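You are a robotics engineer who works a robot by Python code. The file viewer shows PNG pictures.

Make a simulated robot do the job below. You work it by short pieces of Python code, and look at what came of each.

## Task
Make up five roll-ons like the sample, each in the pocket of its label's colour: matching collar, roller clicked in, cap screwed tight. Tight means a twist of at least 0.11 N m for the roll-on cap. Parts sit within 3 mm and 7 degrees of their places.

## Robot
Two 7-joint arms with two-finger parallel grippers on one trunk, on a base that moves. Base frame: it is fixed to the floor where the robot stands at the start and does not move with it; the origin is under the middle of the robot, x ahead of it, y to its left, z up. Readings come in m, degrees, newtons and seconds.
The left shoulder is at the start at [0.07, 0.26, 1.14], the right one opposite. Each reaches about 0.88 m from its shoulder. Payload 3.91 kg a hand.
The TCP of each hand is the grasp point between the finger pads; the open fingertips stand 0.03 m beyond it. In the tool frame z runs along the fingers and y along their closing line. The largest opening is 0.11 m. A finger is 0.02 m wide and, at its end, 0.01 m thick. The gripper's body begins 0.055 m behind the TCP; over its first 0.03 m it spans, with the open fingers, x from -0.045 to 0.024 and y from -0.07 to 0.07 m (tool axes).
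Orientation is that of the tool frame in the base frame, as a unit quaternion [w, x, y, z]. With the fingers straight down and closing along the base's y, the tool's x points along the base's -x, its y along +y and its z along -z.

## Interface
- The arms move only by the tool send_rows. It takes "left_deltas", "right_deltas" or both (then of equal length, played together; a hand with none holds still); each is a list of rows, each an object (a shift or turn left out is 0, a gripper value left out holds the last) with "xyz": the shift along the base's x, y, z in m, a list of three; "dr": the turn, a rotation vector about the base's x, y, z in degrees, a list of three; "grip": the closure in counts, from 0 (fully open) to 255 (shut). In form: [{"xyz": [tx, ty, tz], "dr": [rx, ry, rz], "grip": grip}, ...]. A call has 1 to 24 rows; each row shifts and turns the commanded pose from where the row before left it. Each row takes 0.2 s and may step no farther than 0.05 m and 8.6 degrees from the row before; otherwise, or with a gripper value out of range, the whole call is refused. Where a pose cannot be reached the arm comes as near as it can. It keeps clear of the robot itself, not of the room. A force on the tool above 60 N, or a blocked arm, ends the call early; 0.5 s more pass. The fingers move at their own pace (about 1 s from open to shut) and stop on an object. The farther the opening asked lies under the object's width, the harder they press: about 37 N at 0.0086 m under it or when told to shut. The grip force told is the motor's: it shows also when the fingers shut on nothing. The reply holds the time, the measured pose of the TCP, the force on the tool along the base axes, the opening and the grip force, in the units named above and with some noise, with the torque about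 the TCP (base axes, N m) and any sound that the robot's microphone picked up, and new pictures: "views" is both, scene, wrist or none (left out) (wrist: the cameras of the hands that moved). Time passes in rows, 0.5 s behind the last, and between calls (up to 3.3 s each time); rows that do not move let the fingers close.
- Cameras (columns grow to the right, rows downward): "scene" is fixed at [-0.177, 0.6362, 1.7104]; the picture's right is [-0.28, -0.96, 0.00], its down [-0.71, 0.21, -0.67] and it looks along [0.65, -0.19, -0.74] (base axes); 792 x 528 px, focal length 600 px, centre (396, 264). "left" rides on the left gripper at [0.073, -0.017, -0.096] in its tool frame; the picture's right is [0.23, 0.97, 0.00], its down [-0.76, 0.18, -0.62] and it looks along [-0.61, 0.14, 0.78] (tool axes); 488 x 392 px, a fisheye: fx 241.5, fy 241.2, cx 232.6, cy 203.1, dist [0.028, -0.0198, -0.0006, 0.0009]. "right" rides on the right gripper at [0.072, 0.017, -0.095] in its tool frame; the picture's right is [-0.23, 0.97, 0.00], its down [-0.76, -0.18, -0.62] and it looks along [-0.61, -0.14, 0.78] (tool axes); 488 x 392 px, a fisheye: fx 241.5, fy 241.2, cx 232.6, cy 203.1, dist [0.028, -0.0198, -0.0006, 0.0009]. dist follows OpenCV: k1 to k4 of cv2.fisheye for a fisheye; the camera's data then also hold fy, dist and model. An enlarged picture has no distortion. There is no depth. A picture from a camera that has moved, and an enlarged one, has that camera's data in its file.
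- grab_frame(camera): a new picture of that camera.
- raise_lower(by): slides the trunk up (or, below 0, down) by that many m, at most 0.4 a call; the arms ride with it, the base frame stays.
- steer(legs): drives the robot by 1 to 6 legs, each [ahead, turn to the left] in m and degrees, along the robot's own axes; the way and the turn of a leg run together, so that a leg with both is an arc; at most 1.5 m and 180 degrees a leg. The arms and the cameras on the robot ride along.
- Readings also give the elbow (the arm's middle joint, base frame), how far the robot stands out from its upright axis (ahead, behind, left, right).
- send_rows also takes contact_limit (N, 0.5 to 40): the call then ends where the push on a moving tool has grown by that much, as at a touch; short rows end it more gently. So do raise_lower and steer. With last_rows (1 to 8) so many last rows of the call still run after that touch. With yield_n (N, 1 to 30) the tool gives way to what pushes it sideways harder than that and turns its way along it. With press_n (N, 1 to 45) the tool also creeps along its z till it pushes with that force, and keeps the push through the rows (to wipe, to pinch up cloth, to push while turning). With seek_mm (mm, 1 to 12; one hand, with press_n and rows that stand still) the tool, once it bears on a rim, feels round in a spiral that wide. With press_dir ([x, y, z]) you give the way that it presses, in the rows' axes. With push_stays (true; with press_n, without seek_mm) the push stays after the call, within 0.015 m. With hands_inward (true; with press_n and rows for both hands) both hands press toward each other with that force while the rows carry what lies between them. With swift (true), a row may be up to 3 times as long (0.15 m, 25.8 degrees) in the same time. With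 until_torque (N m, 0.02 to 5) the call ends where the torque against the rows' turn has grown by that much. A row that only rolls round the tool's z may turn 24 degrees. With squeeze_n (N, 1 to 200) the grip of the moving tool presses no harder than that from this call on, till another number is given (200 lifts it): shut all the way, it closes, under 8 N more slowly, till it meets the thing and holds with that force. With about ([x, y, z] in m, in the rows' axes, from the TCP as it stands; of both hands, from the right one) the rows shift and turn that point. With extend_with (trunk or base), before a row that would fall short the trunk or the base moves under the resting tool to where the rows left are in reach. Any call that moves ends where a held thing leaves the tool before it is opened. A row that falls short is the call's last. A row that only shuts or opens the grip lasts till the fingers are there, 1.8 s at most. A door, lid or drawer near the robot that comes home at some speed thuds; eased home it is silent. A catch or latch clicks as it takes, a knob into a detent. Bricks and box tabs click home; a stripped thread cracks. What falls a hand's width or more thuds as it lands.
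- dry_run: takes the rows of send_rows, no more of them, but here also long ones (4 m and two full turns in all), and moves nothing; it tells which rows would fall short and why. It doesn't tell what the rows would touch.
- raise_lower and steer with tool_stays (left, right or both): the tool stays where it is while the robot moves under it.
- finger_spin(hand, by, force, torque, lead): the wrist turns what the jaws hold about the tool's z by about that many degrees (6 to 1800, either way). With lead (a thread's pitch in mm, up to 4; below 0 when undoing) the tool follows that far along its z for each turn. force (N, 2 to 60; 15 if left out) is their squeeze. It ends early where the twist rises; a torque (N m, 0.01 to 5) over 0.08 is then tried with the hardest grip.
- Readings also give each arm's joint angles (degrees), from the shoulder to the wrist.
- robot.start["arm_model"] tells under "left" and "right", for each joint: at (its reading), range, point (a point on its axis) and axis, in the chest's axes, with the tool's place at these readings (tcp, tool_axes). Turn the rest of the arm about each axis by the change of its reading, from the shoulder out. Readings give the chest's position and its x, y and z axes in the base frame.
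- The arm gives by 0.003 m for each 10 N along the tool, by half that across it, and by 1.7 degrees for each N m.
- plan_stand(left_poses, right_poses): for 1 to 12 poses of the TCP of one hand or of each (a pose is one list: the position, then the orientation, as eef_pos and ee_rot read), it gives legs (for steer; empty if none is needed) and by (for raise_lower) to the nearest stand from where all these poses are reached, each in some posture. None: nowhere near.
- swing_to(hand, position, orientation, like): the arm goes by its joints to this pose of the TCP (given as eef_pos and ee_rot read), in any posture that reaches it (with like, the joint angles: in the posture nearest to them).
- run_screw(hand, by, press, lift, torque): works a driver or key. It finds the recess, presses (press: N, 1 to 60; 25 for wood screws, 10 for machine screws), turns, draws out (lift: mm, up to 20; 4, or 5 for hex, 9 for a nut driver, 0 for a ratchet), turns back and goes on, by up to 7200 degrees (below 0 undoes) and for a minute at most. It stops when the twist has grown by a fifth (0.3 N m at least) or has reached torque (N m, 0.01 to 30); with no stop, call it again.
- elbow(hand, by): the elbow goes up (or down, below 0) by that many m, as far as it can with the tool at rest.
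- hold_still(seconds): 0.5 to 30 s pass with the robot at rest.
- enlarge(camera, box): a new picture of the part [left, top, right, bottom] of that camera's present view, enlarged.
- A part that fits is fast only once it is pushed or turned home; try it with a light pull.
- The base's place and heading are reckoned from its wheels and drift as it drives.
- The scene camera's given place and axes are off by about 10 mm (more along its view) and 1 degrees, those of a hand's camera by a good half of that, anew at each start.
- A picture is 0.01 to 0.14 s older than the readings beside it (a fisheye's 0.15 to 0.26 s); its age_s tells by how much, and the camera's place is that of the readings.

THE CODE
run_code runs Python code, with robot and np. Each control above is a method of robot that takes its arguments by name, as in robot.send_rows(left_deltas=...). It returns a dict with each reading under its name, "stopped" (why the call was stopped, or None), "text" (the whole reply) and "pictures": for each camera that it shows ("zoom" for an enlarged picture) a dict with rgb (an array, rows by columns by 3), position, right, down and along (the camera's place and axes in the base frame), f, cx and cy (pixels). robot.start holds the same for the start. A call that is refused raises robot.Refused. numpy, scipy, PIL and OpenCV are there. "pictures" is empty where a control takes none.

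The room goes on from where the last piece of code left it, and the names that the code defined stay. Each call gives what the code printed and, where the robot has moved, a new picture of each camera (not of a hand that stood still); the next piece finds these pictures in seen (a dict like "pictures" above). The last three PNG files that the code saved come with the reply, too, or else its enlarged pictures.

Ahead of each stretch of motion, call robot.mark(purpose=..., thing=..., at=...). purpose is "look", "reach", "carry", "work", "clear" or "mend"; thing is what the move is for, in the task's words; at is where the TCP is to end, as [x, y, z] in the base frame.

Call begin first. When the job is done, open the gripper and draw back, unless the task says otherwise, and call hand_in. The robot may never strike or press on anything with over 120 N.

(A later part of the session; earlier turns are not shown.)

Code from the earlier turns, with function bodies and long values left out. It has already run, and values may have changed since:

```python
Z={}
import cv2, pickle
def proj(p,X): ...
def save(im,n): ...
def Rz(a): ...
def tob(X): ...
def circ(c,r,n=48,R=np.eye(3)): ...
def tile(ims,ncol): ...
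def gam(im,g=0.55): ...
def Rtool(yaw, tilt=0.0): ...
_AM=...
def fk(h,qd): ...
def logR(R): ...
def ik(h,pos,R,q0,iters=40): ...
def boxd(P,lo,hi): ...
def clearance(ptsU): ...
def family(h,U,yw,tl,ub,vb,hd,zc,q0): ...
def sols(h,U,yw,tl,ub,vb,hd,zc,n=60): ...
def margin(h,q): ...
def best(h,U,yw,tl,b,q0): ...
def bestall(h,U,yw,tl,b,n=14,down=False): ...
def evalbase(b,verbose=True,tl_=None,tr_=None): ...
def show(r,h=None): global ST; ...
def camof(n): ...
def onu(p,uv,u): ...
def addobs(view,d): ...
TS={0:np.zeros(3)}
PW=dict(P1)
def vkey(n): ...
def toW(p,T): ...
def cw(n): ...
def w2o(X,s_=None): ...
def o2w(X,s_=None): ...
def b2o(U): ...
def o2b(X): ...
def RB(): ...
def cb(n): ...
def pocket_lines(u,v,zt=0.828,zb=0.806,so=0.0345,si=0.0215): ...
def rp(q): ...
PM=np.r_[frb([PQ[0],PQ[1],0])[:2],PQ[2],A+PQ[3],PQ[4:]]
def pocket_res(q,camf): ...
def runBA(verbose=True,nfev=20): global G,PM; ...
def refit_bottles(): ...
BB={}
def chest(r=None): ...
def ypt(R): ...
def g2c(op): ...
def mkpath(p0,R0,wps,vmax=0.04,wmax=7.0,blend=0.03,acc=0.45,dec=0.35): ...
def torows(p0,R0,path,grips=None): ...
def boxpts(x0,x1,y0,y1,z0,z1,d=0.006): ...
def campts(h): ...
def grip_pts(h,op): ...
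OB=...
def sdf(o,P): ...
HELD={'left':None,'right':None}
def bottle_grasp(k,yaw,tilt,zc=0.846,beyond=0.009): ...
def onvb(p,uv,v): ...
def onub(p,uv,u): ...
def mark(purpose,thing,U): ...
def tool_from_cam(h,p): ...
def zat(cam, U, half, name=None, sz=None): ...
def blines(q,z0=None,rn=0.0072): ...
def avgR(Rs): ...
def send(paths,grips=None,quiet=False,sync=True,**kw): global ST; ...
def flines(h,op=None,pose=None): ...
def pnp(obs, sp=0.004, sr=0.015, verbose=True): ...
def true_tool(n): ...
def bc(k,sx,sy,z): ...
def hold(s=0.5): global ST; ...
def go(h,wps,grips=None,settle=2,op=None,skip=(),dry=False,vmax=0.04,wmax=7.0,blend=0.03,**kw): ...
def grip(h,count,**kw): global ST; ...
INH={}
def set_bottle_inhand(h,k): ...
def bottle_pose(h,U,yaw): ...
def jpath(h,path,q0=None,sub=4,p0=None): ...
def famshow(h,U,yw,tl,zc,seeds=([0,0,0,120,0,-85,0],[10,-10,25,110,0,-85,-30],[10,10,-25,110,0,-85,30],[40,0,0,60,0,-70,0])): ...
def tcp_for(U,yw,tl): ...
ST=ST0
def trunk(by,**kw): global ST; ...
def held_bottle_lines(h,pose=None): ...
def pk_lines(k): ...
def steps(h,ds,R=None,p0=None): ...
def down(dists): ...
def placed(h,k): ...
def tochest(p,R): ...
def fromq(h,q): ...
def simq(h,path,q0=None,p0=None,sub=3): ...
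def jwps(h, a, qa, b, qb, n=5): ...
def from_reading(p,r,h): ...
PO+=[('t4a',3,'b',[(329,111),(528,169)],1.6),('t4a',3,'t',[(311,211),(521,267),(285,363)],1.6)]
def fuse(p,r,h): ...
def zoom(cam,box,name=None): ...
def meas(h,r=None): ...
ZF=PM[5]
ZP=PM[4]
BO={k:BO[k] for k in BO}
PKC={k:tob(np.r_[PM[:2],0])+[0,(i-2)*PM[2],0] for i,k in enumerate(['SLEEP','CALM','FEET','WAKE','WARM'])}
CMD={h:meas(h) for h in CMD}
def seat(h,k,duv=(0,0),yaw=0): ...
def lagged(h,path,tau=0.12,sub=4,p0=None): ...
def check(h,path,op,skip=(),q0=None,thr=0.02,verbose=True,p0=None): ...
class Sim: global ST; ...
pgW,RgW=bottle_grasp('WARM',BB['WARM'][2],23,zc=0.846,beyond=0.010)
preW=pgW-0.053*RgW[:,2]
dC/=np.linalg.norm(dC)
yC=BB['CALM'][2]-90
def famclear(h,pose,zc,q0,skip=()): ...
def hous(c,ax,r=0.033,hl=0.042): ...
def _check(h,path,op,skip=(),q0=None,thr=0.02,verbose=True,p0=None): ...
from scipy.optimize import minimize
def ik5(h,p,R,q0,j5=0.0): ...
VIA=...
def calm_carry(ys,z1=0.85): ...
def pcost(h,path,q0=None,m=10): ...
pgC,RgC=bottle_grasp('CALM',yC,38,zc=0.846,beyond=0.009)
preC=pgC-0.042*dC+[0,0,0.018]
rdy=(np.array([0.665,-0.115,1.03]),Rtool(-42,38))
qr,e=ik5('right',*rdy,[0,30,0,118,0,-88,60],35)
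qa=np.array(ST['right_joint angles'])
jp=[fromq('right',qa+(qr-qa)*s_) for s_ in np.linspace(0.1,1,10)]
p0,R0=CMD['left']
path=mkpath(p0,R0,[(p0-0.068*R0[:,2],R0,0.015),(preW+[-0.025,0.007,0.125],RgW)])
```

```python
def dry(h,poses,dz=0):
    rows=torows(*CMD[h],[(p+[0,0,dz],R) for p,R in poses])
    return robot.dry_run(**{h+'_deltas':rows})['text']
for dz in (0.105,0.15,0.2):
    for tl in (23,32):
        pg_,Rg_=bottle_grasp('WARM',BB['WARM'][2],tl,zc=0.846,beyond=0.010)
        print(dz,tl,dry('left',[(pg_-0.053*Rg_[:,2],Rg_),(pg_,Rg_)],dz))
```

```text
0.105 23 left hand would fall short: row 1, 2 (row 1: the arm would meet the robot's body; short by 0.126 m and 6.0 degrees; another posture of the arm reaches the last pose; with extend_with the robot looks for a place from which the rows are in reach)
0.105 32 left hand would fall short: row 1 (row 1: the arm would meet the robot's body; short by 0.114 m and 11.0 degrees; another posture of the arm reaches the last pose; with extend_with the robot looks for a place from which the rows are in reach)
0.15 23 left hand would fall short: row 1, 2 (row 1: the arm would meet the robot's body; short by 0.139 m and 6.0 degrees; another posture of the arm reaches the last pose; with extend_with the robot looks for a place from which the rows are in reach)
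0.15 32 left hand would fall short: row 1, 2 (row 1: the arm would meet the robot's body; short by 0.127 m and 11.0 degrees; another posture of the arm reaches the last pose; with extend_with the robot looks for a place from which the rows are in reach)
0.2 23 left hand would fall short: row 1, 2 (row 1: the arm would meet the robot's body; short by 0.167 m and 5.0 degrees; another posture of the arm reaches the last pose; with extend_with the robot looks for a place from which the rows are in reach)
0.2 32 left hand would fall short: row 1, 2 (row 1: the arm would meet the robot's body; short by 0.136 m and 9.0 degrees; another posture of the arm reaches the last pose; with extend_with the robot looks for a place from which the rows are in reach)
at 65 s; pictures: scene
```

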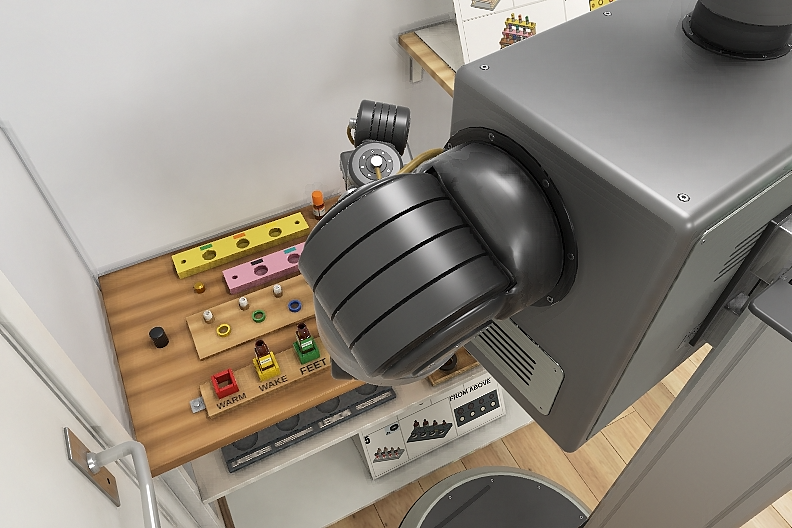

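```python
for h in _AM: _AM[h][5][1,0]=-10.0     # the upper arm meets the chest
def sim_turn(S,deg,stay=()):
    c,Rc=chest(); Rn=Rz(np.radians(deg))
    for k in range(1,11):
        ST['chest axes']=(RB()@Rz(np.radians(deg*k/10))@Rc).T.tolist()
        for h in stay:
            q,e,_=ik(h,*tochest(*CMD[h]),ST[h+'_joint angles']); ST[h+'_joint angles']=q.tolist()
    for h in CMD:
        if h not in stay: CMD[h]=(Rn@(CMD[h][0]-c)+c,Rn@CMD[h][1])
for turn,tl in ((-22,16),(-25,16),(-25,10)):
  with Sim() as S:
    print('=====',turn,tl); sim_turn(S,turn,('left',)); print(np.round(ST['left_joint angles']))
    pgW,RgW=bottle_grasp('WARM',BB['WARM'][2],tl,zc=0.846,beyond=0.010); preW=pgW-0.053*RgW[:,2]
    S.run('left',[(preW+[-0.02,0.006,0.025],RgW),(preW,RgW)],0.038); S.run('left',[(pgW,RgW)],0.038,('WARM',),vmax=0.016)
    set_bottle_inhand('left','WARM')
    hov=bottle_pose('left',[*PKC['WARM'][:2],ZP+0.008],0); up=bottle_pose('left',[BB['WARM'][0]-0.008,BB['WARM'][1],0.865],BB['WARM'][2]); via=bottle_pose('left',[0.62,0.66,0.865],0)
    S.run('left',[up+(0.025,),via+(0.04,),(hov[0]+[0.006,0.0,0.014],hov[1],0.015),hov],0.02)
    S.run('left',[bottle_pose('left',[*PKC['WARM'][:2],ZF],0)],0.02,('pkWARM','pkboard'),vmax=0.01)
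    HELD['left']=None
    for U in ([.5225,.685,.95],[.636,.656,.84],[.5225,.613,.94],[.624,.471,.84],[.5225,.685,.94],[.673,.409,.85],[.5225,.398,.94],[.618,.277,.85],[.5225,.613,.95],[.67,.762,.85]):
        S.run('left',[(np.array(U),Rtool(0,0))],0.03,skip=tuple(OB))
```

```text
0. 17. 28.  3. 51. 10. 23.] elbow [0.274 0.524 1.036] 
  near: {}
left rows 6 ik err 0.0001 joint margin 2 0 [  -1.   -1.   44.  114.   -0. -113.  -31.] end q [  8.   5.  33.  83.   0. -93. -21.] max dq [2. 2. 3. 8. 0. 5. 3.] elbow [0.345 0.547 1.047] 
  near: {}
left rows 6 ik err 0.0001 joint margin 2 5 [  -6.   -4.   33.  120.    0. -113.  -20.] end q [  -6.   -4.   33.  120.    0. -113.  -20.] max dq [3. 2. 0. 8. 0. 5. 0.] elbow [0.244 0.51  1.036] 
  near: {}
left rows 7 ik err 0.0002 joint margin 3 0 [  -6.   -4.   30.  119.   -0. -112.  -17.] end q [  4.   0.   6.  90.  -1. -94.   8.] max dq [3. 1. 5. 6. 1. 4. 6.] elbow [0.315 0.508 1.04 ] 
  near: {}
left rows 9 ik err 0.0001 joint margin 2 8 [  -1.   -2.   46.  115.   -1. -113.  -32.] end q [  -1.   -2.   46.  115.   -1. -113.  -32.] max dq [2. 1. 6. 5. 1. 3. 6.] elbow [0.275 0.522 1.036] 
  near: {}
left rows 10 ik err 0.0002 joint margin 3 0 [  -1.   -2.   43.  115.   -2. -112.  -29.] end q [ 13.  -0.  -2.  80.  -1. -93.  15.] max dq [3. 1. 6. 6. 1. 3. 7.] elbow [0.372 0.486 1.054] 
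  near: {}
left rows 6 ik err 0.0002 joint margin 2 5 [  -6.    1.  -11.  119.   -1. -113.   24.] end q [  -6.    1.  -11.  119.   -1. -113.   24.] max dq [4. 0. 2. 9. 0. 5. 2.] elbow [0.25  0.516 1.036] 
  near: {}
left rows 7 ik err 0.0002 joint margin 3 0 [  -5.    0.  -12.  117.   -1. -112.   26.] end q [ 13.  -5. -20.  79.  -1. -93.  34.] max dq [4. 1. 2. 8. 0. 4. 2.] elbow [0.359 0.449 1.055] 
  near: {}
left rows 11 ik err 0.0064 joint margin 1 9 [  -6.   -4.   30.  121.    0. -114.  -18.] end q [  -6.   -4.   33.  122.    0. -114.  -20.] max dq [4. 1. 6. 7. 2. 3. 8.] elbow [0.245 0.51  1.036] 
  near: {}
left rows 8 ik err 0.0002 joint margin 1 0 [  -4.   -3.   34.  119.    0. -114.  -22.] end q [ 16.  15.  41.  67.  -0. -89. -31.] max dq [ 4.  3.  2. 10.  0.  5.  2.] elbow [0.405 0.603 1.076] 
  near: {}
===== -25 16
[   8.    6.  -16.  115.   -1. -100.   22.]
left rows 6 ik err 0.0001 joint margin 9 5 [ 26.  -1.  -8.  71.  -4. -82.  11.] end q [ 26.  -1.  -8.  71.  -4. -82.  11.] max dq [ 5.  2.  2. 11.  1.  4.  4.] elbow [0.456 0.444 1.089] 
  near: {'finger/WARM': (0.0084, 5)}
left rows 5 ik err 0.0001 joint margin 9 4 [ 30.  -1.  -9.  56.  -3. -70.  10.] end q [ 30.  -1.  -9.  56.  -3. -70.  10.] max dq [1. 0. 0. 4. 0. 3. 0.] elbow [0.474 0.438 1.102] 
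  near: {}
in hand [0.0126 0.     0.064 ] 16.0
left rows 17 ik err 0.0002 joint margin 1 12 [  8.  -9.  55. 111.  -9. -96. -33.] end q [ -2.  -9.  51. 115.  47. -97. -82.] max dq [ 4.  2.  8.  8. 18.  7. 16.] elbow [0.272 0.471 1.038] 
  near: {'held/pkWARM': (0.0083, 16), 'held/table': (0.0172, 0)}
  with lag: {'held/table': (0.0018, 0.0)}
left rows 5 ik err 0.0002 joint margin 1 0 [ -1.  -9.  51. 115.  49. -96. -85.] end q [   3.   -9.   53.  109.   66.  -92. -104.] max dq [2. 0. 1. 2. 6. 1. 7.] elbow [0.303 0.464 1.04 ] 
  near: {'held/table': (0.0124, 4)}
left rows 4 ik err 0.0066 joint margin 1 2 [ -14.   14.   23.  116.   51. -114.  -52.] end q [  -2.   -2.   51.  118.    0. -114.  -35.] max dq [12. 17. 28.  3. 51. 10. 23.] elbow [0.28  0.514 1.036] 
  near: {}
left rows 6 ik err 0.0001 joint margin 2 0 [  -1.   -2.   49.  115.   -0. -113.  -33.] end q [  6.   5.  37.  85.   0. -93. -22.] max dq [2. 2. 3. 8. 0. 5. 3.] elbow [0.348 0.539 1.045] 
  near: {}
left rows 6 ik err 0.0001 joint margin 2 5 [  -7.   -5.   38.  122.    0. -113.  -23.] end q [  -7.   -5.   38.  122.    0. -113.  -23.] max dq [3. 2. 0. 8. 0. 5. 0.] elbow [0.249 0.499 1.037] 
  near: {}
left rows 7 ik err 0.0002 joint margin 3 0 [  -7.   -5.   35.  120.   -1. -112.  -20.] end q [  2.   0.  10.  92.  -2. -94.   8.] max dq [2. 1. 5. 6. 1. 4. 6.] elbow [0.315 0.503 1.038] 
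  near: {}
left rows 9 ik err 0.0001 joint margin 2 8 [  -2.   -3.   51.  116.   -1. -113.  -35.] end q [  -2.   -3.   51.  116.   -1. -113.  -35.] max dq [2. 1. 6. 4. 1. 3. 7.] elbow [0.282 0.511 1.036] 
  near: {}
left rows 10 ik err 0.0002 joint margin 3 0 [  -2.   -3.   49.  116.   -2. -112.  -31.] end q [ 11.   0.   2.  83.  -3. -94.  16.] max dq [3. 1. 6. 6. 1. 3. 8.] elbow [0.371 0.484 1.05 ] 
  near: {}
left rows 6 ik err 0.0002 joint margin 2 5 [  -8.   -0.   -6.  121.   -3. -113.   24.] end q [  -8.   -0.   -6.  121.   -3. -113.   24.] max dq [4. 0. 2. 9. 0. 4. 2.] elbow [0.248 0.51  1.036] 
  near: {}
left rows 7 ik err 0.0002 joint margin 3 0 [  -7.   -0.   -7.  119.   -3. -112.   26.] end q [ 11.  -4. -17.  82.  -3. -94.  36.] max dq [4. 1. 2. 8. 0. 4. 3.] elbow [0.36  0.45  1.051] 
  near: {}
left rows 11 ik err 0.0060 joint margin 1 9 [  -7.   -5.   35.  123.    0. -114.  -20.] end q [  -7.   -5.   38.  123.    0. -114.  -23.] max dq [4. 1. 6. 6. 2. 3. 8.] elbow [0.249 0.499 1.037] 
  near: {}
left rows 8 ik err 0.0002 joint margin 1 0 [  -5.   -4.   39.  120.    0. -114.  -24.] end q [ 14.  15.  46.  69.  -0. -90. -32.] max dq [ 3.  4.  2. 10.  1.  5.  2.] elbow [0.409 0.596 1.072] 
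  near: {}
===== -25 10
[   8.    6.  -16.  115.   -1. -100.   22.]
left rows 6 ik err 0.0001 joint margin 8 5 [ 31.  -2.  -6.  65.  -3. -85.   9.] end q [ 31.  -2.  -6.  65.  -3. -85.   9.] max dq [ 6.  3.  3. 13.  1.  5.  4.] elbow [0.479 0.431 1.107] 
  near: {'finger/WARM': (0.008, 5)}
left rows 5 ik err 0.0001 joint margin 7 4 [ 34.  -3.  -7.  50.  -3. -73.   9.] end q [ 34.  -3.  -7.  50.  -3. -73.   9.] max dq [1. 0. 0. 4. 0. 4. 0.] elbow [0.494 0.425 1.119] 
  near: {}
in hand [0.008  0.     0.0651] 10.0
left rows 17 ik err 0.0002 joint margin 1 14 [   3.   -9.   59.  115.   -3. -102.  -41.] end q [ -2.  -9.  54. 115.  16. -99. -56.] max dq [ 4.  3.  7.  9. 13.  7. 10.] elbow [0.268 0.473 1.037] 
  near: {'held/pkWARM': (0.0083, 16), 'held/table': (0.0172, 0)}
  with lag: {'held/table': (0.0018, 0.0)}
left rows 5 ik err 0.0002 joint margin 1 0 [ -2.  -9.  54. 114.  18. -99. -56.] end q [ -2.  -9.  52. 110.  28. -94. -65.] max dq [0. 0. 1. 2. 3. 2. 3.] elbow [0.27  0.472 1.037] 
  near: {'held/table': (0.0124, 4)}
left rows 4 ik err 0.0066 joint margin 1 3 [  -2.   -2.   51.  118.    0. -114.  -35.] end q [  -2.   -2.   51.  118.    0. -114.  -35.] max dq [ 7.  7. 13.  3. 25.  8. 10.] elbow [0.28  0.514 1.036] 
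  near: {}
left rows 6 ik err 0.0001 joint margin 2 0 [  -1.   -2.   49.  115.   -0. -113.  -33.] end q [  6.   5.  37.  85.   0. -93. -22.] max dq [2. 2. 3. 8. 0. 5. 3.] elbow [0.348 0.539 1.045] 
  near: {}
left rows 6 ik err 0.0001 joint margin 2 5 [  -7.   -5.   38.  122.    0. -113.  -23.] end q [  -7.   -5.   38.  122.    0. -113.  -23.] max dq [3. 2. 0. 8. 0. 5. 0.] elbow [0.249 0.499 1.037] 
  near: {}
left rows 7 ik err 0.0002 joint margin 3 0 [  -7.   -5.   35.  120.   -1. -112.  -20.] end q [  2.   0.  10.  92.  -2. -94.   8.] max dq [2. 1. 5. 6. 1. 4. 6.] elbow [0.315 0.503 1.038] 
  near: {}
left rows 9 ik err 0.0001 joint margin 2 8 [  -2.   -3.   51.  116.   -1. -113.  -35.] end q [  -2.   -3.   51.  116.   -1. -113.  -35.] max dq [2. 1. 6. 4. 1. 3. 7.] elbow [0.282 0.511 1.036] 
  near: {}
left rows 10 ik err 0.0002 joint margin 3 0 [  -2.   -3.   49.  116.   -2. -112.  -31.] end q [ 11.   0.   2.  83.  -3. -94.  16.] max dq [3. 1. 6. 6. 1. 3. 8.] elbow [0.371 0.484 1.05 ] 
  near: {}
left rows 6 ik err 0.0002 joint margin 2 5 [  -8.   -0.   -6.  121.   -3. -113.   24.] end q [  -8.   -0.   -6.  121.   -3. -113.   24.] max dq [4. 0. 2. 9. 0. 4. 2.] elbow [0.248 0.51  1.036] 
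  near: {}
left rows 7 ik err 0.0002 joint margin 3 0 [  -7.   -0.   -7.  119.   -3. -112.   26.] end q [ 11.  -4. -17.  82.  -3. -94.  36.] max dq [4. 1. 2. 8. 0. 4. 3.] elbow [0.36  0.45  1.051] 
  near: {}
left rows 11 ik err 0.0060 joint margin 1 9 [  -7.   -5.   35.  123.    0. -114.  -20.] end q [  -7.   -5.   38.  123.    0. -114.  -23.] max dq [4. 1. 6. 6. 2. 3. 8.] elbow [0.249 0.499 1.037] 
  near: {}
left rows 8 ik err 0.0002 joint margin 1 0 [  -5.   -4.   39.  120.    0. -114.  -24.] end q [ 14.  15.  46.  69.  -0. -90. -32.] max dq [ 3.  4.  2. 10.  1.  5.  2.] elbow [0.409 0.596 1.072] 
  near: {}
at 65 s; pictures: none, as the robot has not moved
```

```python
pgW,RgW=bottle_grasp('WARM',BB['WARM'][2],3,zc=0.846,beyond=0.010); preW=pgW-0.053*RgW[:,2]
with Sim() as S:
    sim_turn(S,-24,('left',)); print(np.round(ST['left_joint angles']),CMD['right'][0])
    S.run('left',[(preW+[-0.02,0.006,0.025],RgW),(preW,RgW)],0.038); S.run('left',[(pgW,RgW)],0.038,('WARM',),vmax=0.016)
    set_bottle_inhand('left','WARM')
    hov=bottle_pose('left',[*PKC['WARM'][:2],ZP+0.008],0); up=bottle_pose('left',[BB['WARM'][0]-0.008,BB['WARM'][1],0.865],BB['WARM'][2]); via=bottle_pose('left',[0.62,0.66,0.86],0)
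    S.run('left',[up+(0.025,),via+(0.04,),(hov[0]+[0.006,0.0,0.012],hov[1],0.015),hov],0.02)
    S.run('left',[bottle_pose('left',[*PKC['WARM'][:2],ZF],0)],0.02,('pkWARM','pkboard'),vmax=0.01)
```

```text
[   9.    5.  -17.  114.   -2. -100.   22.] [ 0.4715 -0.0063  1.0303]
left rows 6 ik err 0.0002 joint margin 6 5 [ 38.  -4.  -6.  52.  -3. -87.   8.] end q [ 38.  -4.  -6.  52.  -3. -87.   8.] max dq [ 8.  3.  3. 16.  1.  5.  5.] elbow [0.509 0.417 1.137] 
  near: {'finger/WARM': (0.0078, 5)}
left rows 5 ik err 0.0001 joint margin 6 4 [ 42.  -4.  -6.  35.  -3. -74.   8.] end q [ 42.  -4.  -6.  35.  -3. -74.   8.] max dq [1. 0. 0. 5. 0. 4. 0.] elbow [0.526 0.411 1.155] 
  near: {}
in hand [0.0024 0.     0.0658] 3.0
left rows 17 ik err 0.0002 joint margin 4 16 [  -1.   -6.   54.  113.   -4. -105.  -36.] end q [  -1.   -6.   54.  113.   -4. -105.  -36.] max dq [ 5.  3.  6. 11.  1.  8.  5.] elbow [0.275 0.492 1.036] 
  near: {'held/pkWARM': (0.0083, 16), 'held/table': (0.0172, 0)}
  with lag: {'held/table': (0.0018, 0.0)}
left rows 5 ik err 0.0001 joint margin 3 4 [ -2.  -7.  54. 108.  -4. -99. -36.] end q [ -2.  -7.  54. 108.  -4. -99. -36.] max dq [0. 0. 0. 1. 0. 2. 0.] elbow [0.27  0.491 1.036] 
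  near: {'held/table': (0.0124, 4)}
at 65 s; pictures: none, as the robot has not moved
```

```python
mark('reach','WARM bottle',pgW)
ST=robot.steer(legs=[[0,-22]],tool_stays='left'); show(ST)
TS[2]=TS[1].copy(); CUR=2
hold(0.5)
CMD={h:meas(h) for h in CMD}; print(CMD['left'][0],ypt(CMD['left'][1]),CMD['right'][0],ypt(CMD['right'][1]),chest()[0])
def mapl():
    L=sum([pk_lines(k) for k in PKC],[])
    for k in PW:
        P=tob(PW[k])
        if k.startswith('col'): L.append(circ(P,0.0102))
        if k.startswith('cap'): L.append(circ(P,0.012))
        if k.startswith(('rol','bolt','nut','pinkR','brownL')): L.append(circ(P,0.004))
    return L+blines(BB['WARM'])+blines(BB['CALM'])
def draw(p,lines,scale=1,crop=None,col=(0,255,0)):
    im=np.ascontiguousarray(p['rgb']).copy()
    if scale!=1: im=cv2.resize(im,None,fx=scale,fy=scale,interpolation=cv2.INTER_CUBIC)
    for L in lines:
        L=np.asarray(L)
        if ((L-p['position'])@p['along']).min()<0.01: continue
        uv=(proj(p,L))*scale-0.5
        if np.abs(uv).max()>2e4: continue
        cv2.polylines(im,[np.round(uv*16).astype(np.int32)],False,col,1,cv2.LINE_AA,4)
    if crop is not None:
        l,t,r,b=[int(c*scale) for c in crop]; im=im[t:b,l:r]
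    return im
pa=zat('left',[*BB['WARM'][:2],0.84],40,'u1'); pb=zat('left',tob(PW['rol4']),62,'u2'); pc=zat('left',tob(PW['nut2']),55,'u3'); pd=zat('left',tob(PW['rol2']),45,'u4')
save(tile([draw(p,mapl()) for p in (pa,pb,pc,pd)],2),'o1.png')
```

```text
t: 69.2
left_eef_pos: [0.5656, 0.4644, 1.0028]
left_ee_rot: [0.195, -0.002, 0.981, -0.001]
left_ft_force: [0.0, -0.1, 0.7]
left_torque: [-0.01, 0.03, 0.02]
left_opening: 0.0386
left_grip_force: 0.0
left_joint angles: [10.1, 4.5, -18.8, 112.4, -1.6, -99.4, 22.3]
left_elbow: [0.2319, 0.572, 1.0464]
right_eef_pos: [0.4524, 0.0984, 1.0302]
right_ee_rot: [0.238, -0.179, 0.954, -0.023]
right_ft_force: [0.0, -0.2, 0.3]
right_torque: [0.0, 0.03, -0.01]
right_opening: 0.1099
right_grip_force: 0.0
right_joint angles: [-5.0, 10.3, -20.3, 134.8, 0.9, -99.8, -0.3]
right_elbow: [0.1211, -0.0181, 1.0408]
trunk travel left (down, up): [-0.925, 0.015]
robot x, y, heading: [0.0596, 0.2965, -1.5]
stands out: [0.522, 0.284, 0.343, 0.384]
chest position: [0.0616, 0.2979, 1.4153]
chest axes: [[0.9997, -0.0236, -0.0002], [0.0236, 0.9997, 0.0], [0.0002, 0.0, 1.0]]
[0.6646 0.3338 1.0029] [-11.93  22.52  -0.09] [0.4767 0.001  1.0307] [ 7.43 26.93 -7.44] [0.1363 0.277  1.4153]
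at 70 s; pictures: scene, right, left, o1.png
```

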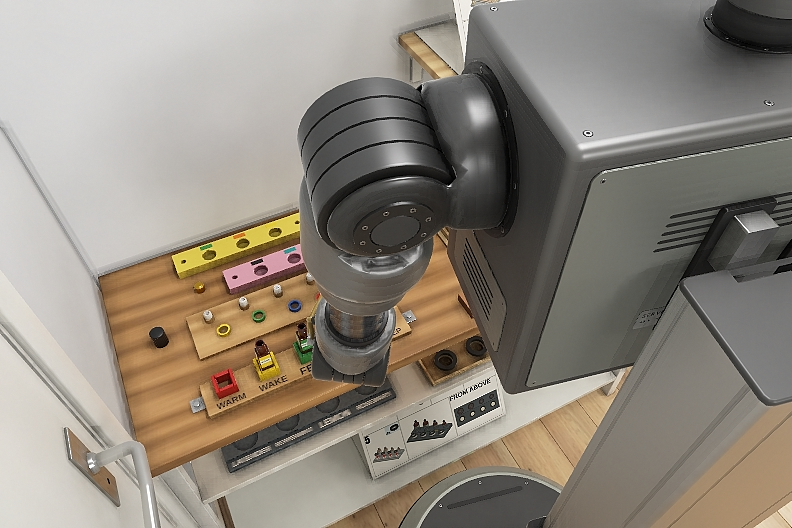

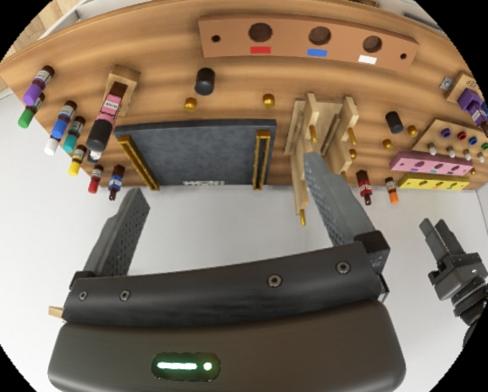

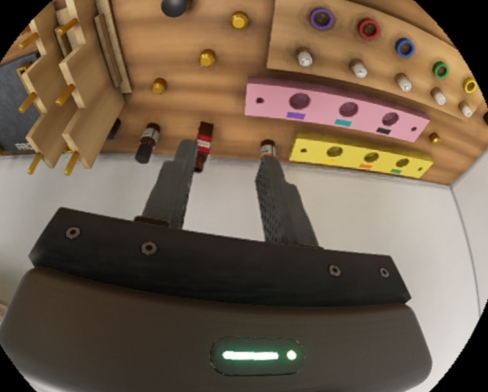

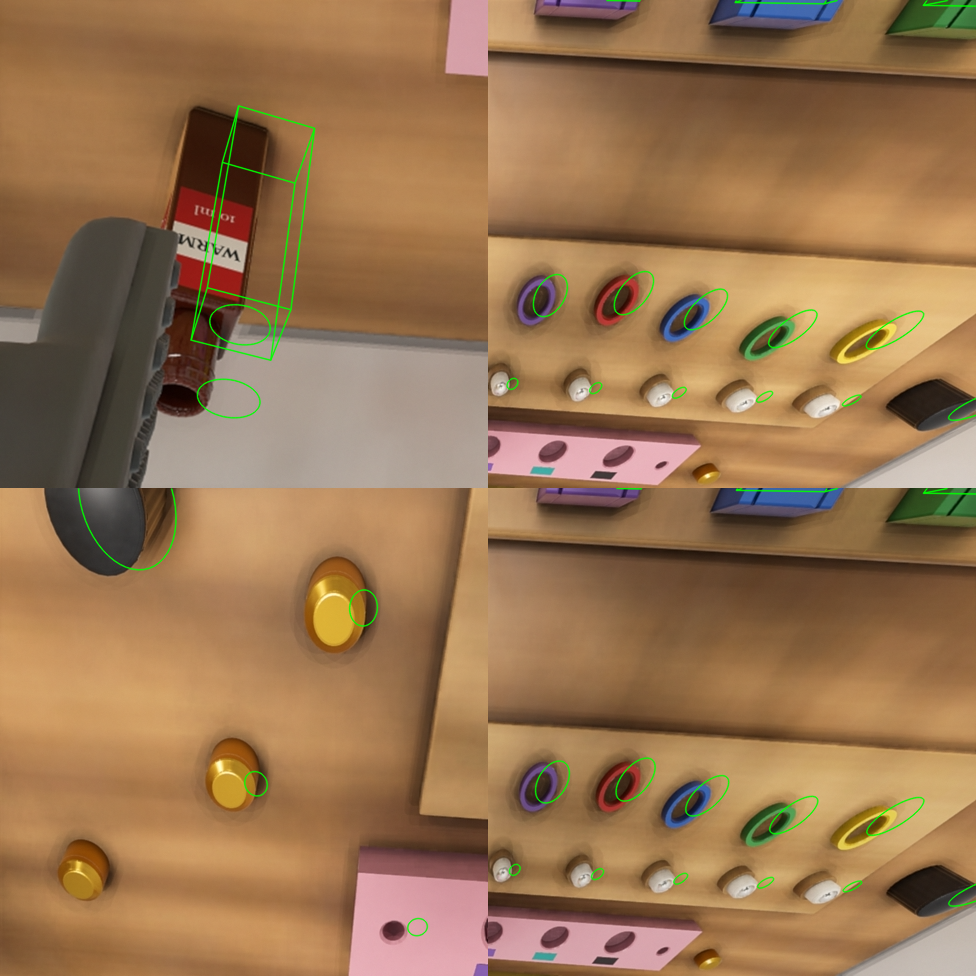

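```python
pa=zoom('right',[190,10,300,120],'u5'); pb=zoom('right',[330,20,425,135],'u6'); pc=zoom('left',[290,0,370,80],'u7'); pd=zoom('right',[15,55,145,205],'u8')
save(tile([Z[n]['rgb'] for n in ('u5','u6','u7','u8')],2),'o1.png')
zoom('right',[405,205,488,330],'u9'); save(gam(cv2.resize(Z['u9']['rgb'],None,fx=1.5,fy=1.5)),'o2.png')
```

```text
at 70 s; pictures: o1.png, o2.png
```

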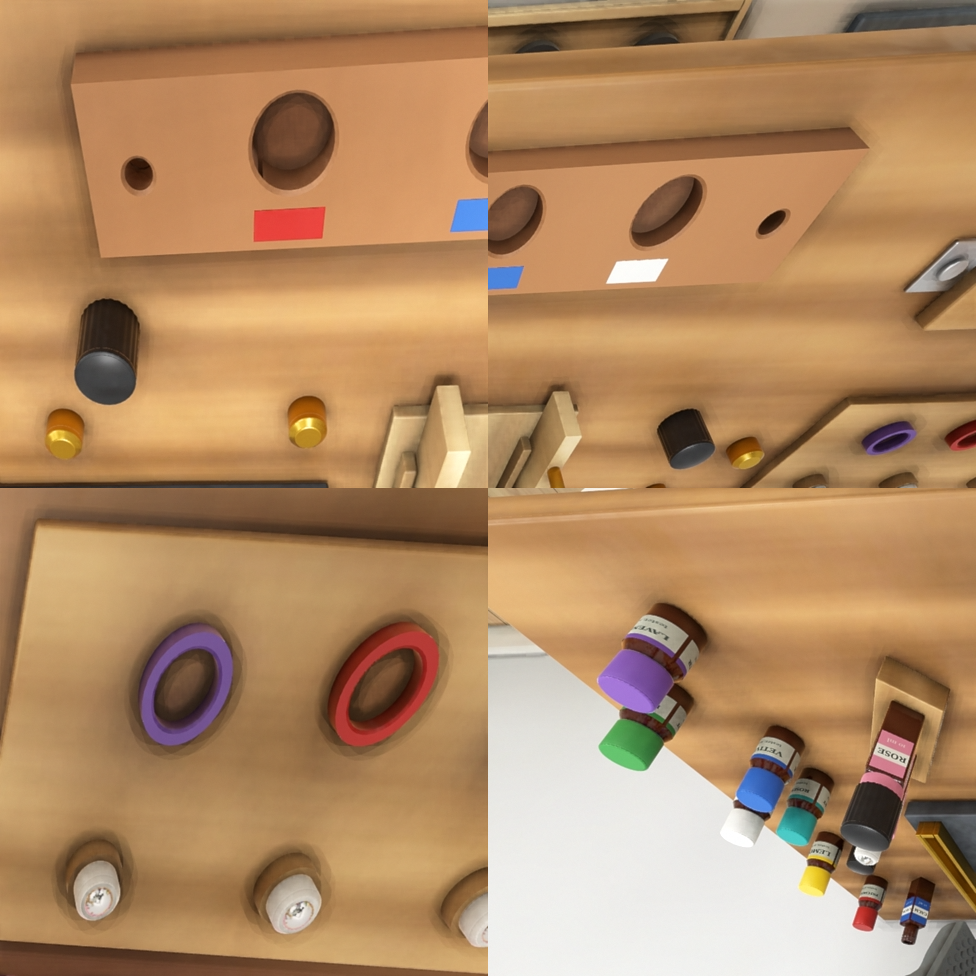

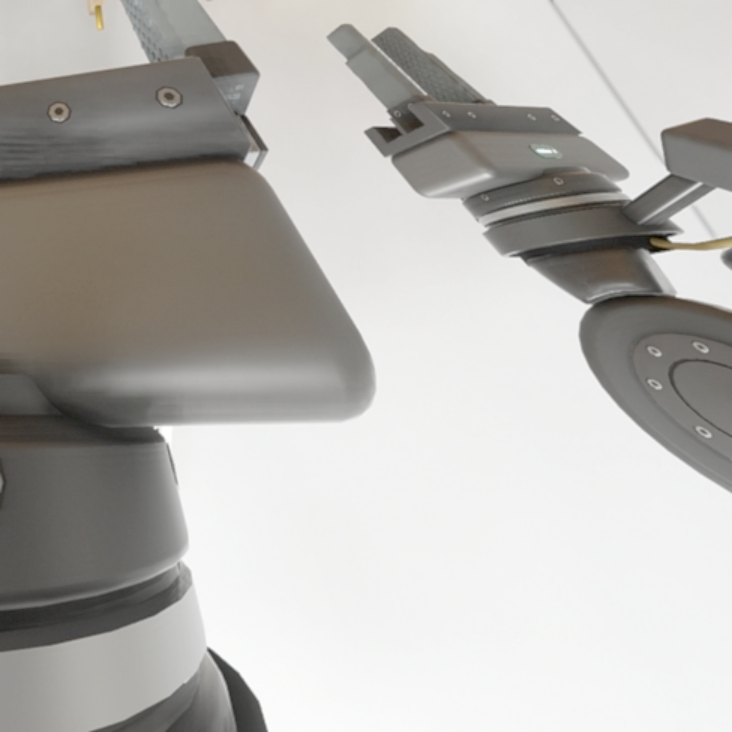

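```python
addobs('u1',{'WARM':(181,398)})
addobs('u2',{'col_blue':(198,319),'col_green':(280,339),'col_yellow':(377,343),'rol3':(173,396),'rol2':(255,402),'rol1':(340,408)})
addobs('u3',{'nut1':(334,132),'nut2':(230,301),'pinkR':(393,444)})
addobs('u5',{'brownR':(138,174),'cap_r1':(105,376)})
addobs('u6',{'brownL':(285,223),'brownW':(149,271),'boltR':(466,269),'col_purple':(403,441),'cap_mid':(204,454),'nut1':(260,459)})
addobs('u7',{'col_purple':(186,200),'col_red':(389,202),'rol5':(96,414),'rol4':(299,422)})
addobs('u8',{'vet':(269,311),'teal':(306,346),'samp_cap':(378,347),'samp_rol':(379,372),'CALM':(419,453)})
PO+=[('t6a',2,'b',[(306,100),(534,159)],1.6),('t6a',2,'t',[(295,172),(540,232),(259,386)],1.6),('t8a',0,'b',[(312,67),(550,129)],1.6),('t8a',0,'t',[(297,160),(551,224),(261,367)],1.6)]
addobs('t8a',{'boltR':(62/1.6,62/1.6)}); addobs('t7a',{'SLEEP':(370/1.6,660/1.6)})
TS[2]=TS[1]+[0.0,0.008,0.015]
runBA(False); A=PM[3]; ZF=PM[5]; ZP=PM[4]; ZT=ZF-0.012
BO['WARM']+=[('u1','b',(190,106)),('u1','b',(270,127))]; refit_bottles()
PKC={k:tob(np.r_[PM[:2],0])+[0,(i-2)*PM[2],0] for i,k in enumerate(['SLEEP','CALM','FEET','WAKE','WARM'])}; print(PKC)
CMD={h:meas(h) for h in CMD}; print(CMD['left'][0],ypt(CMD['left'][1]),chest())
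pgW,RgW=bottle_grasp('WARM',BB['WARM'][2],3,zc=0.846,beyond=0.010); preW=pgW-0.053*RgW[:,2]
path=mkpath(*CMD['left'],[(preW+[-0.02,0.006,0.025],RgW),(preW,RgW)],vmax=0.035); check('left',path,0.038)
print(dry('left',path+[(pgW,RgW)]))
```

```text
cost 181.8231046339576 812
G [ 0.0463  0.0254 -0.064   0.0237  0.0098  0.056   0.03    0.0553 -0.0555]
{'scene': array([-0.0037, -0.0003,  0.012 , -0.0283, -0.0007, -0.001 ]), 'left': array([-0.0002,  0.0054, -0.0022,  0.0006,  0.0149,  0.0138]), 'right': array([ 0.0059, -0.0071, -0.0151, -0.0009,  0.0116,  0.0017])}
sd [0.0017 0.0015 0.001  0.0015 0.0016 0.001  0.0002 0.0004 0.0006 0.0017 0.0012 0.0009 0.0002 0.0004 0.0006 0.0016 0.0011 0.0011 0.0007 0.0007 0.0014
 0.0008 0.0007 0.0018]
TS {0: array([0., 0., 0.]), 1: array([ 0.0259, -0.0098, -0.0223]), 2: array([ 0.0212, -0.0032, -0.0058])}
PM [0.4117 0.6297 0.0718 0.1886 0.8334 0.812  0.0343 0.0222 0.8122 0.832 ]
WAKE [  0.5418   0.8014 -40.103 ] [0.5416 0.801  0.8826] 5.2
FEET [ 0.5969  0.7438 14.7393] [0.597  0.7438 0.8824] 4.2
SLEEP [ 0.7326  0.7727 26.9719] [0.7324 0.7731 0.8825] 4.8
CALM [ 0.7784 -0.2639 31.8381] [ 0.7782 -0.2639  0.8826] 3.6
WARM [  0.8082   0.2956 -15.2251] [0.8077 0.2955 0.8825] 4.7
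{'SLEEP': array([0.5224, 0.3977, 0.    ]), 'CALM': array([0.5224, 0.4695, 0.    ]), 'FEET': array([0.5224, 0.5414, 0.    ]), 'WAKE': array([0.5224, 0.6132, 0.    ]), 'WARM': array([0.5224, 0.6851, 0.    ])}
[0.663  0.3424 1.0029] [-10.98  22.52  -0.09] (array([0.1357, 0.2768, 1.4153]), array([[ 0.9764,  0.216 ,  0.0001],
       [-0.216 ,  0.9764, -0.    ],
       [-0.0001,  0.    ,  1.    ]]))
left rows 7 ik err 0.0002 joint margin 4 6 [ 40.  -6.  -8.  49.  -3. -86.  10.] end q [ 40.  -6.  -8.  49.  -3. -86.  10.] max dq [ 7.  3.  3. 14.  0.  5.  4.] elbow [0.51  0.418 1.146] 
  near: {'finger/WARM': (0.0077, 6)}
every row is in reach
at 70 s; pictures: scene
```

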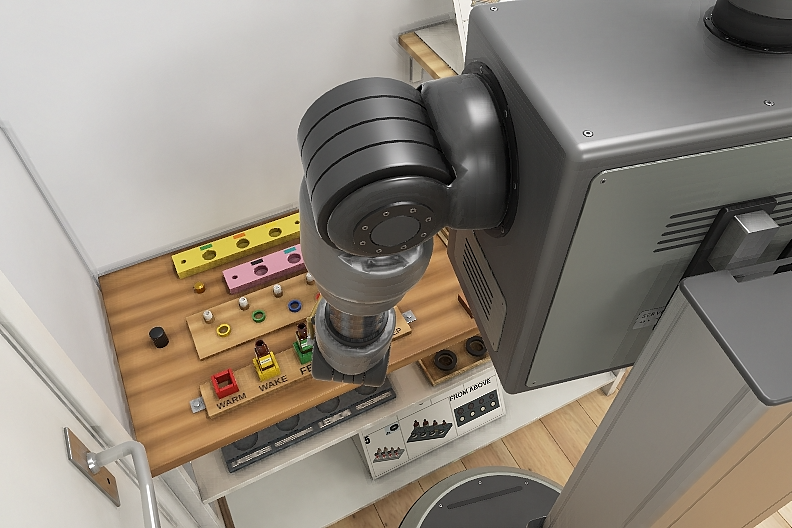

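```python
def safe_send(h,path,op,skip=(),minclear=0.004,ignore=(),settle=2,grips=None,**kw):
    q,wo=check(h,path,op,skip); bad={k:v for k,v in wo.items() if v[0]<minclear and k not in ignore and k!=('held','table')}
    t=dry(h,path) if len(path)<=24 else dry(h,path[1::2])
    if bad or not t.startswith('every'): print('NOT SENT',bad,t); return None
    return send({h:list(path)+[path[-1]]*settle},{h:grips} if grips else None,**kw)
r=safe_send('left',path,0.038)
pa=zat('left',[*BB['WARM'][:2],0.845],55,'u10'); save(draw(pa,blines(BB['WARM'])+flines('left'),1.6),'o1.png')
```

```text
left rows 7 ik err 0.0002 joint margin 4 6 [ 40.  -6.  -8.  49.  -3. -86.  10.] end q [ 40.  -6.  -8.  49.  -3. -86.  10.] max dq [ 7.  3.  3. 14.  0.  5.  4.] elbow [0.51  0.418 1.146] 
  near: {'finger/WARM': (0.0077, 6)}
left U [0.805  0.2956 0.9195] ypt [-15.41   3.12  -0.21] err mm [ 0.5 -1.   0.6] deg [-0.23 -0.06 -0.18] read-cam [-0.2  1.1  0.3] 
  F [0.5 1.2 0.5] T [-0.01 -0.01 -0.01] open 0.0386 gf 0.1 q [40.1, -5.8, -7.5, 48.1, -2.8, -85.5, 9.4] elbow [0.508 0.419 1.147] chest z 1.4153
t 71.6 stopped: None ["left joints allow a turn about the tool's z of: [250.0, -230.0]"]
at 72 s; pictures: scene, left, o1.png
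```

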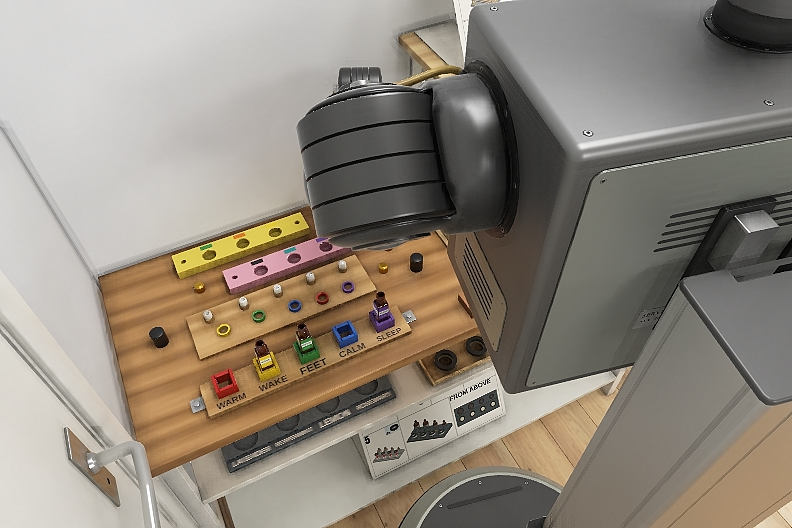

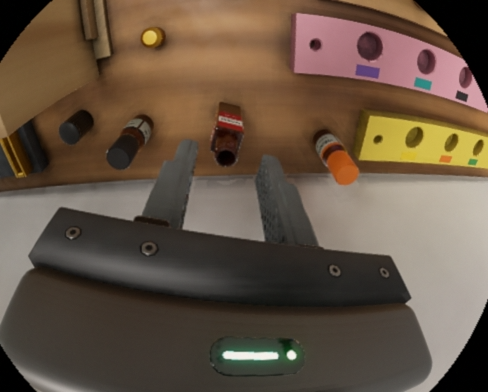

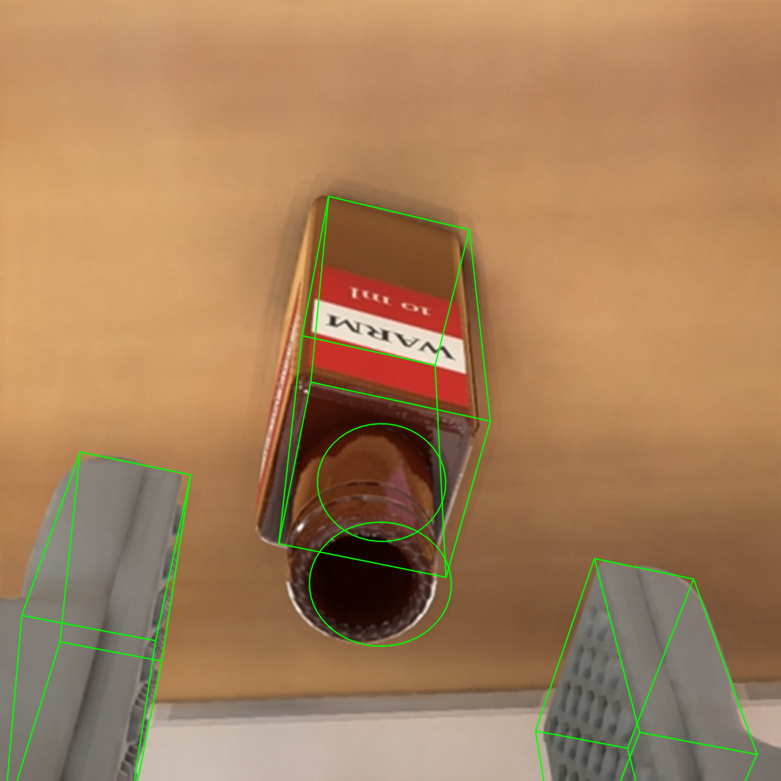

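```python
zat('left',tob(PW['cap5']),55,'u11')
off=-0.0016*RgW[:,1]; BB['WARM'][:2]+=off[:2]; pgW=pgW+off
r=safe_send('left',mkpath(*CMD['left'],[(pgW,RgW)],vmax=0.016),0.038,skip=('WARM',),settle=0)
if r and not r['stopped']:
    grip('left',255,squeeze_n=20); CMD['left']=meas('left'); set_bottle_inhand('left','WARM')
    pa=zat('left',[*BB['WARM'][:2],0.83],55,'u12'); save(draw(pa,held_bottle_lines('left'),1.6),'o2.png')
    hov=bottle_pose('left',[*PKC['WARM'][:2],ZP+0.006],0); up=bottle_pose('left',[BB['WARM'][0]-0.008,BB['WARM'][1],0.865],BB['WARM'][2]); via=bottle_pose('left',[0.62,0.66,0.86],0)
    path=mkpath(*CMD['left'],[up+(0.025,),via+(0.04,),(hov[0]+[0.006,0.0,0.012],hov[1],0.015),hov])
    mark('carry','WARM bottle',bottle_pose('left',[*PKC['WARM'][:2],ZF],0)[0])
    if 0.017<ST['left_opening']<0.022:
        r=safe_send('left',path,0.02)
        pa=zat('left',[*PKC['WARM'][:2],0.85],50,'u13'); save(np.hstack([gam(draw(pa,[],1.6),0.7),draw(pa,held_bottle_lines('left')+pk_lines('WARM'),1.6)]),'o1.png')
        print('base',(CMD['left'][0]+CMD['left'][1]@INH['left'][0]))
```

```text
left rows 5 ik err 0.0002 joint margin 4 4 [ 45.  -6.  -8.  29.  -2. -71.   9.] end q [ 45.  -6.  -8.  29.  -2. -71.   9.] max dq [1. 0. 0. 6. 0. 4. 0.] elbow [0.53  0.408 1.171] 
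  near: {}
left U [0.8056 0.2947 0.8648] ypt [-15.1    2.95   0.18] err mm [-1.1  0.3 -1.2] deg [ 0.18 -0.    0.13] read-cam [-0.4  0.7  0.4] 
  F [ 0.1 -0.   0. ] T [ 0.    0.02 -0.02] open 0.0386 gf 0.1 q [45.3, -6.5, -8.0, 27.7, -1.8, -70.5, 9.4] elbow [0.532 0.408 1.173] chest z 1.4153
t 73.0 stopped: None ["left joints allow a turn about the tool's z of: [210.0, -190.0]"]
open 0.0203 gf 17.5 F [-1.  -0.  -0.6] ["left joints allow a turn about the tool's z of: [210.0, -190.0]"]
in hand [0.0009 0.     0.0652] 2.88
left rows 17 ik err 0.0003 joint margin 4 0 [ 42.  -6.  -8.  37.  -2. -77.  10.] end q [  -1.   -6.   51.  112.   -4. -104.  -34.] max dq [ 5.  3.  6. 12.  1.  9.  5.] elbow [0.269 0.498 1.036] 
  near: {'held/pkWARM': (0.0062, 16), 'held/table': (0.0171, 0)}
  with lag: {'held/table': (0.0017, 0.0)}
left U [0.6374 0.6169 0.9266] ypt [-1.9   2.72  0.05] err mm [117.3 -68.1  22. ] deg [ 0.05  0.16 -1.9 ] read-cam [ 0.2 -0.3  0.3] 
  F [ 0.5 -0.5 -0.5] T [-0.03  0.02  0.02] open 0.0203 gf 17.0 q [47.0, 60.6, -74.0, 96.8, -67.0, -23.8, 128.9] elbow [0.487 0.789 1.276] chest z 1.4142
t 78.8 stopped: stopped in row 14 (left hand): the arm was blocked (forearm on something outside); the commanded pose is now the measured one ["left joints allow a turn about the tool's z of: [310.0, -40.0]", 'the left forearm leant on something, up to 41 N', 'stops so far: 1', 'stopped in row 14 (left hand): the arm was blocked (forearm on something outside); the commanded pose is now the measured one']
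base [0.6395 0.6169 0.8614]
at 79 s; pictures: scene, left, o2.png, o1.png
```

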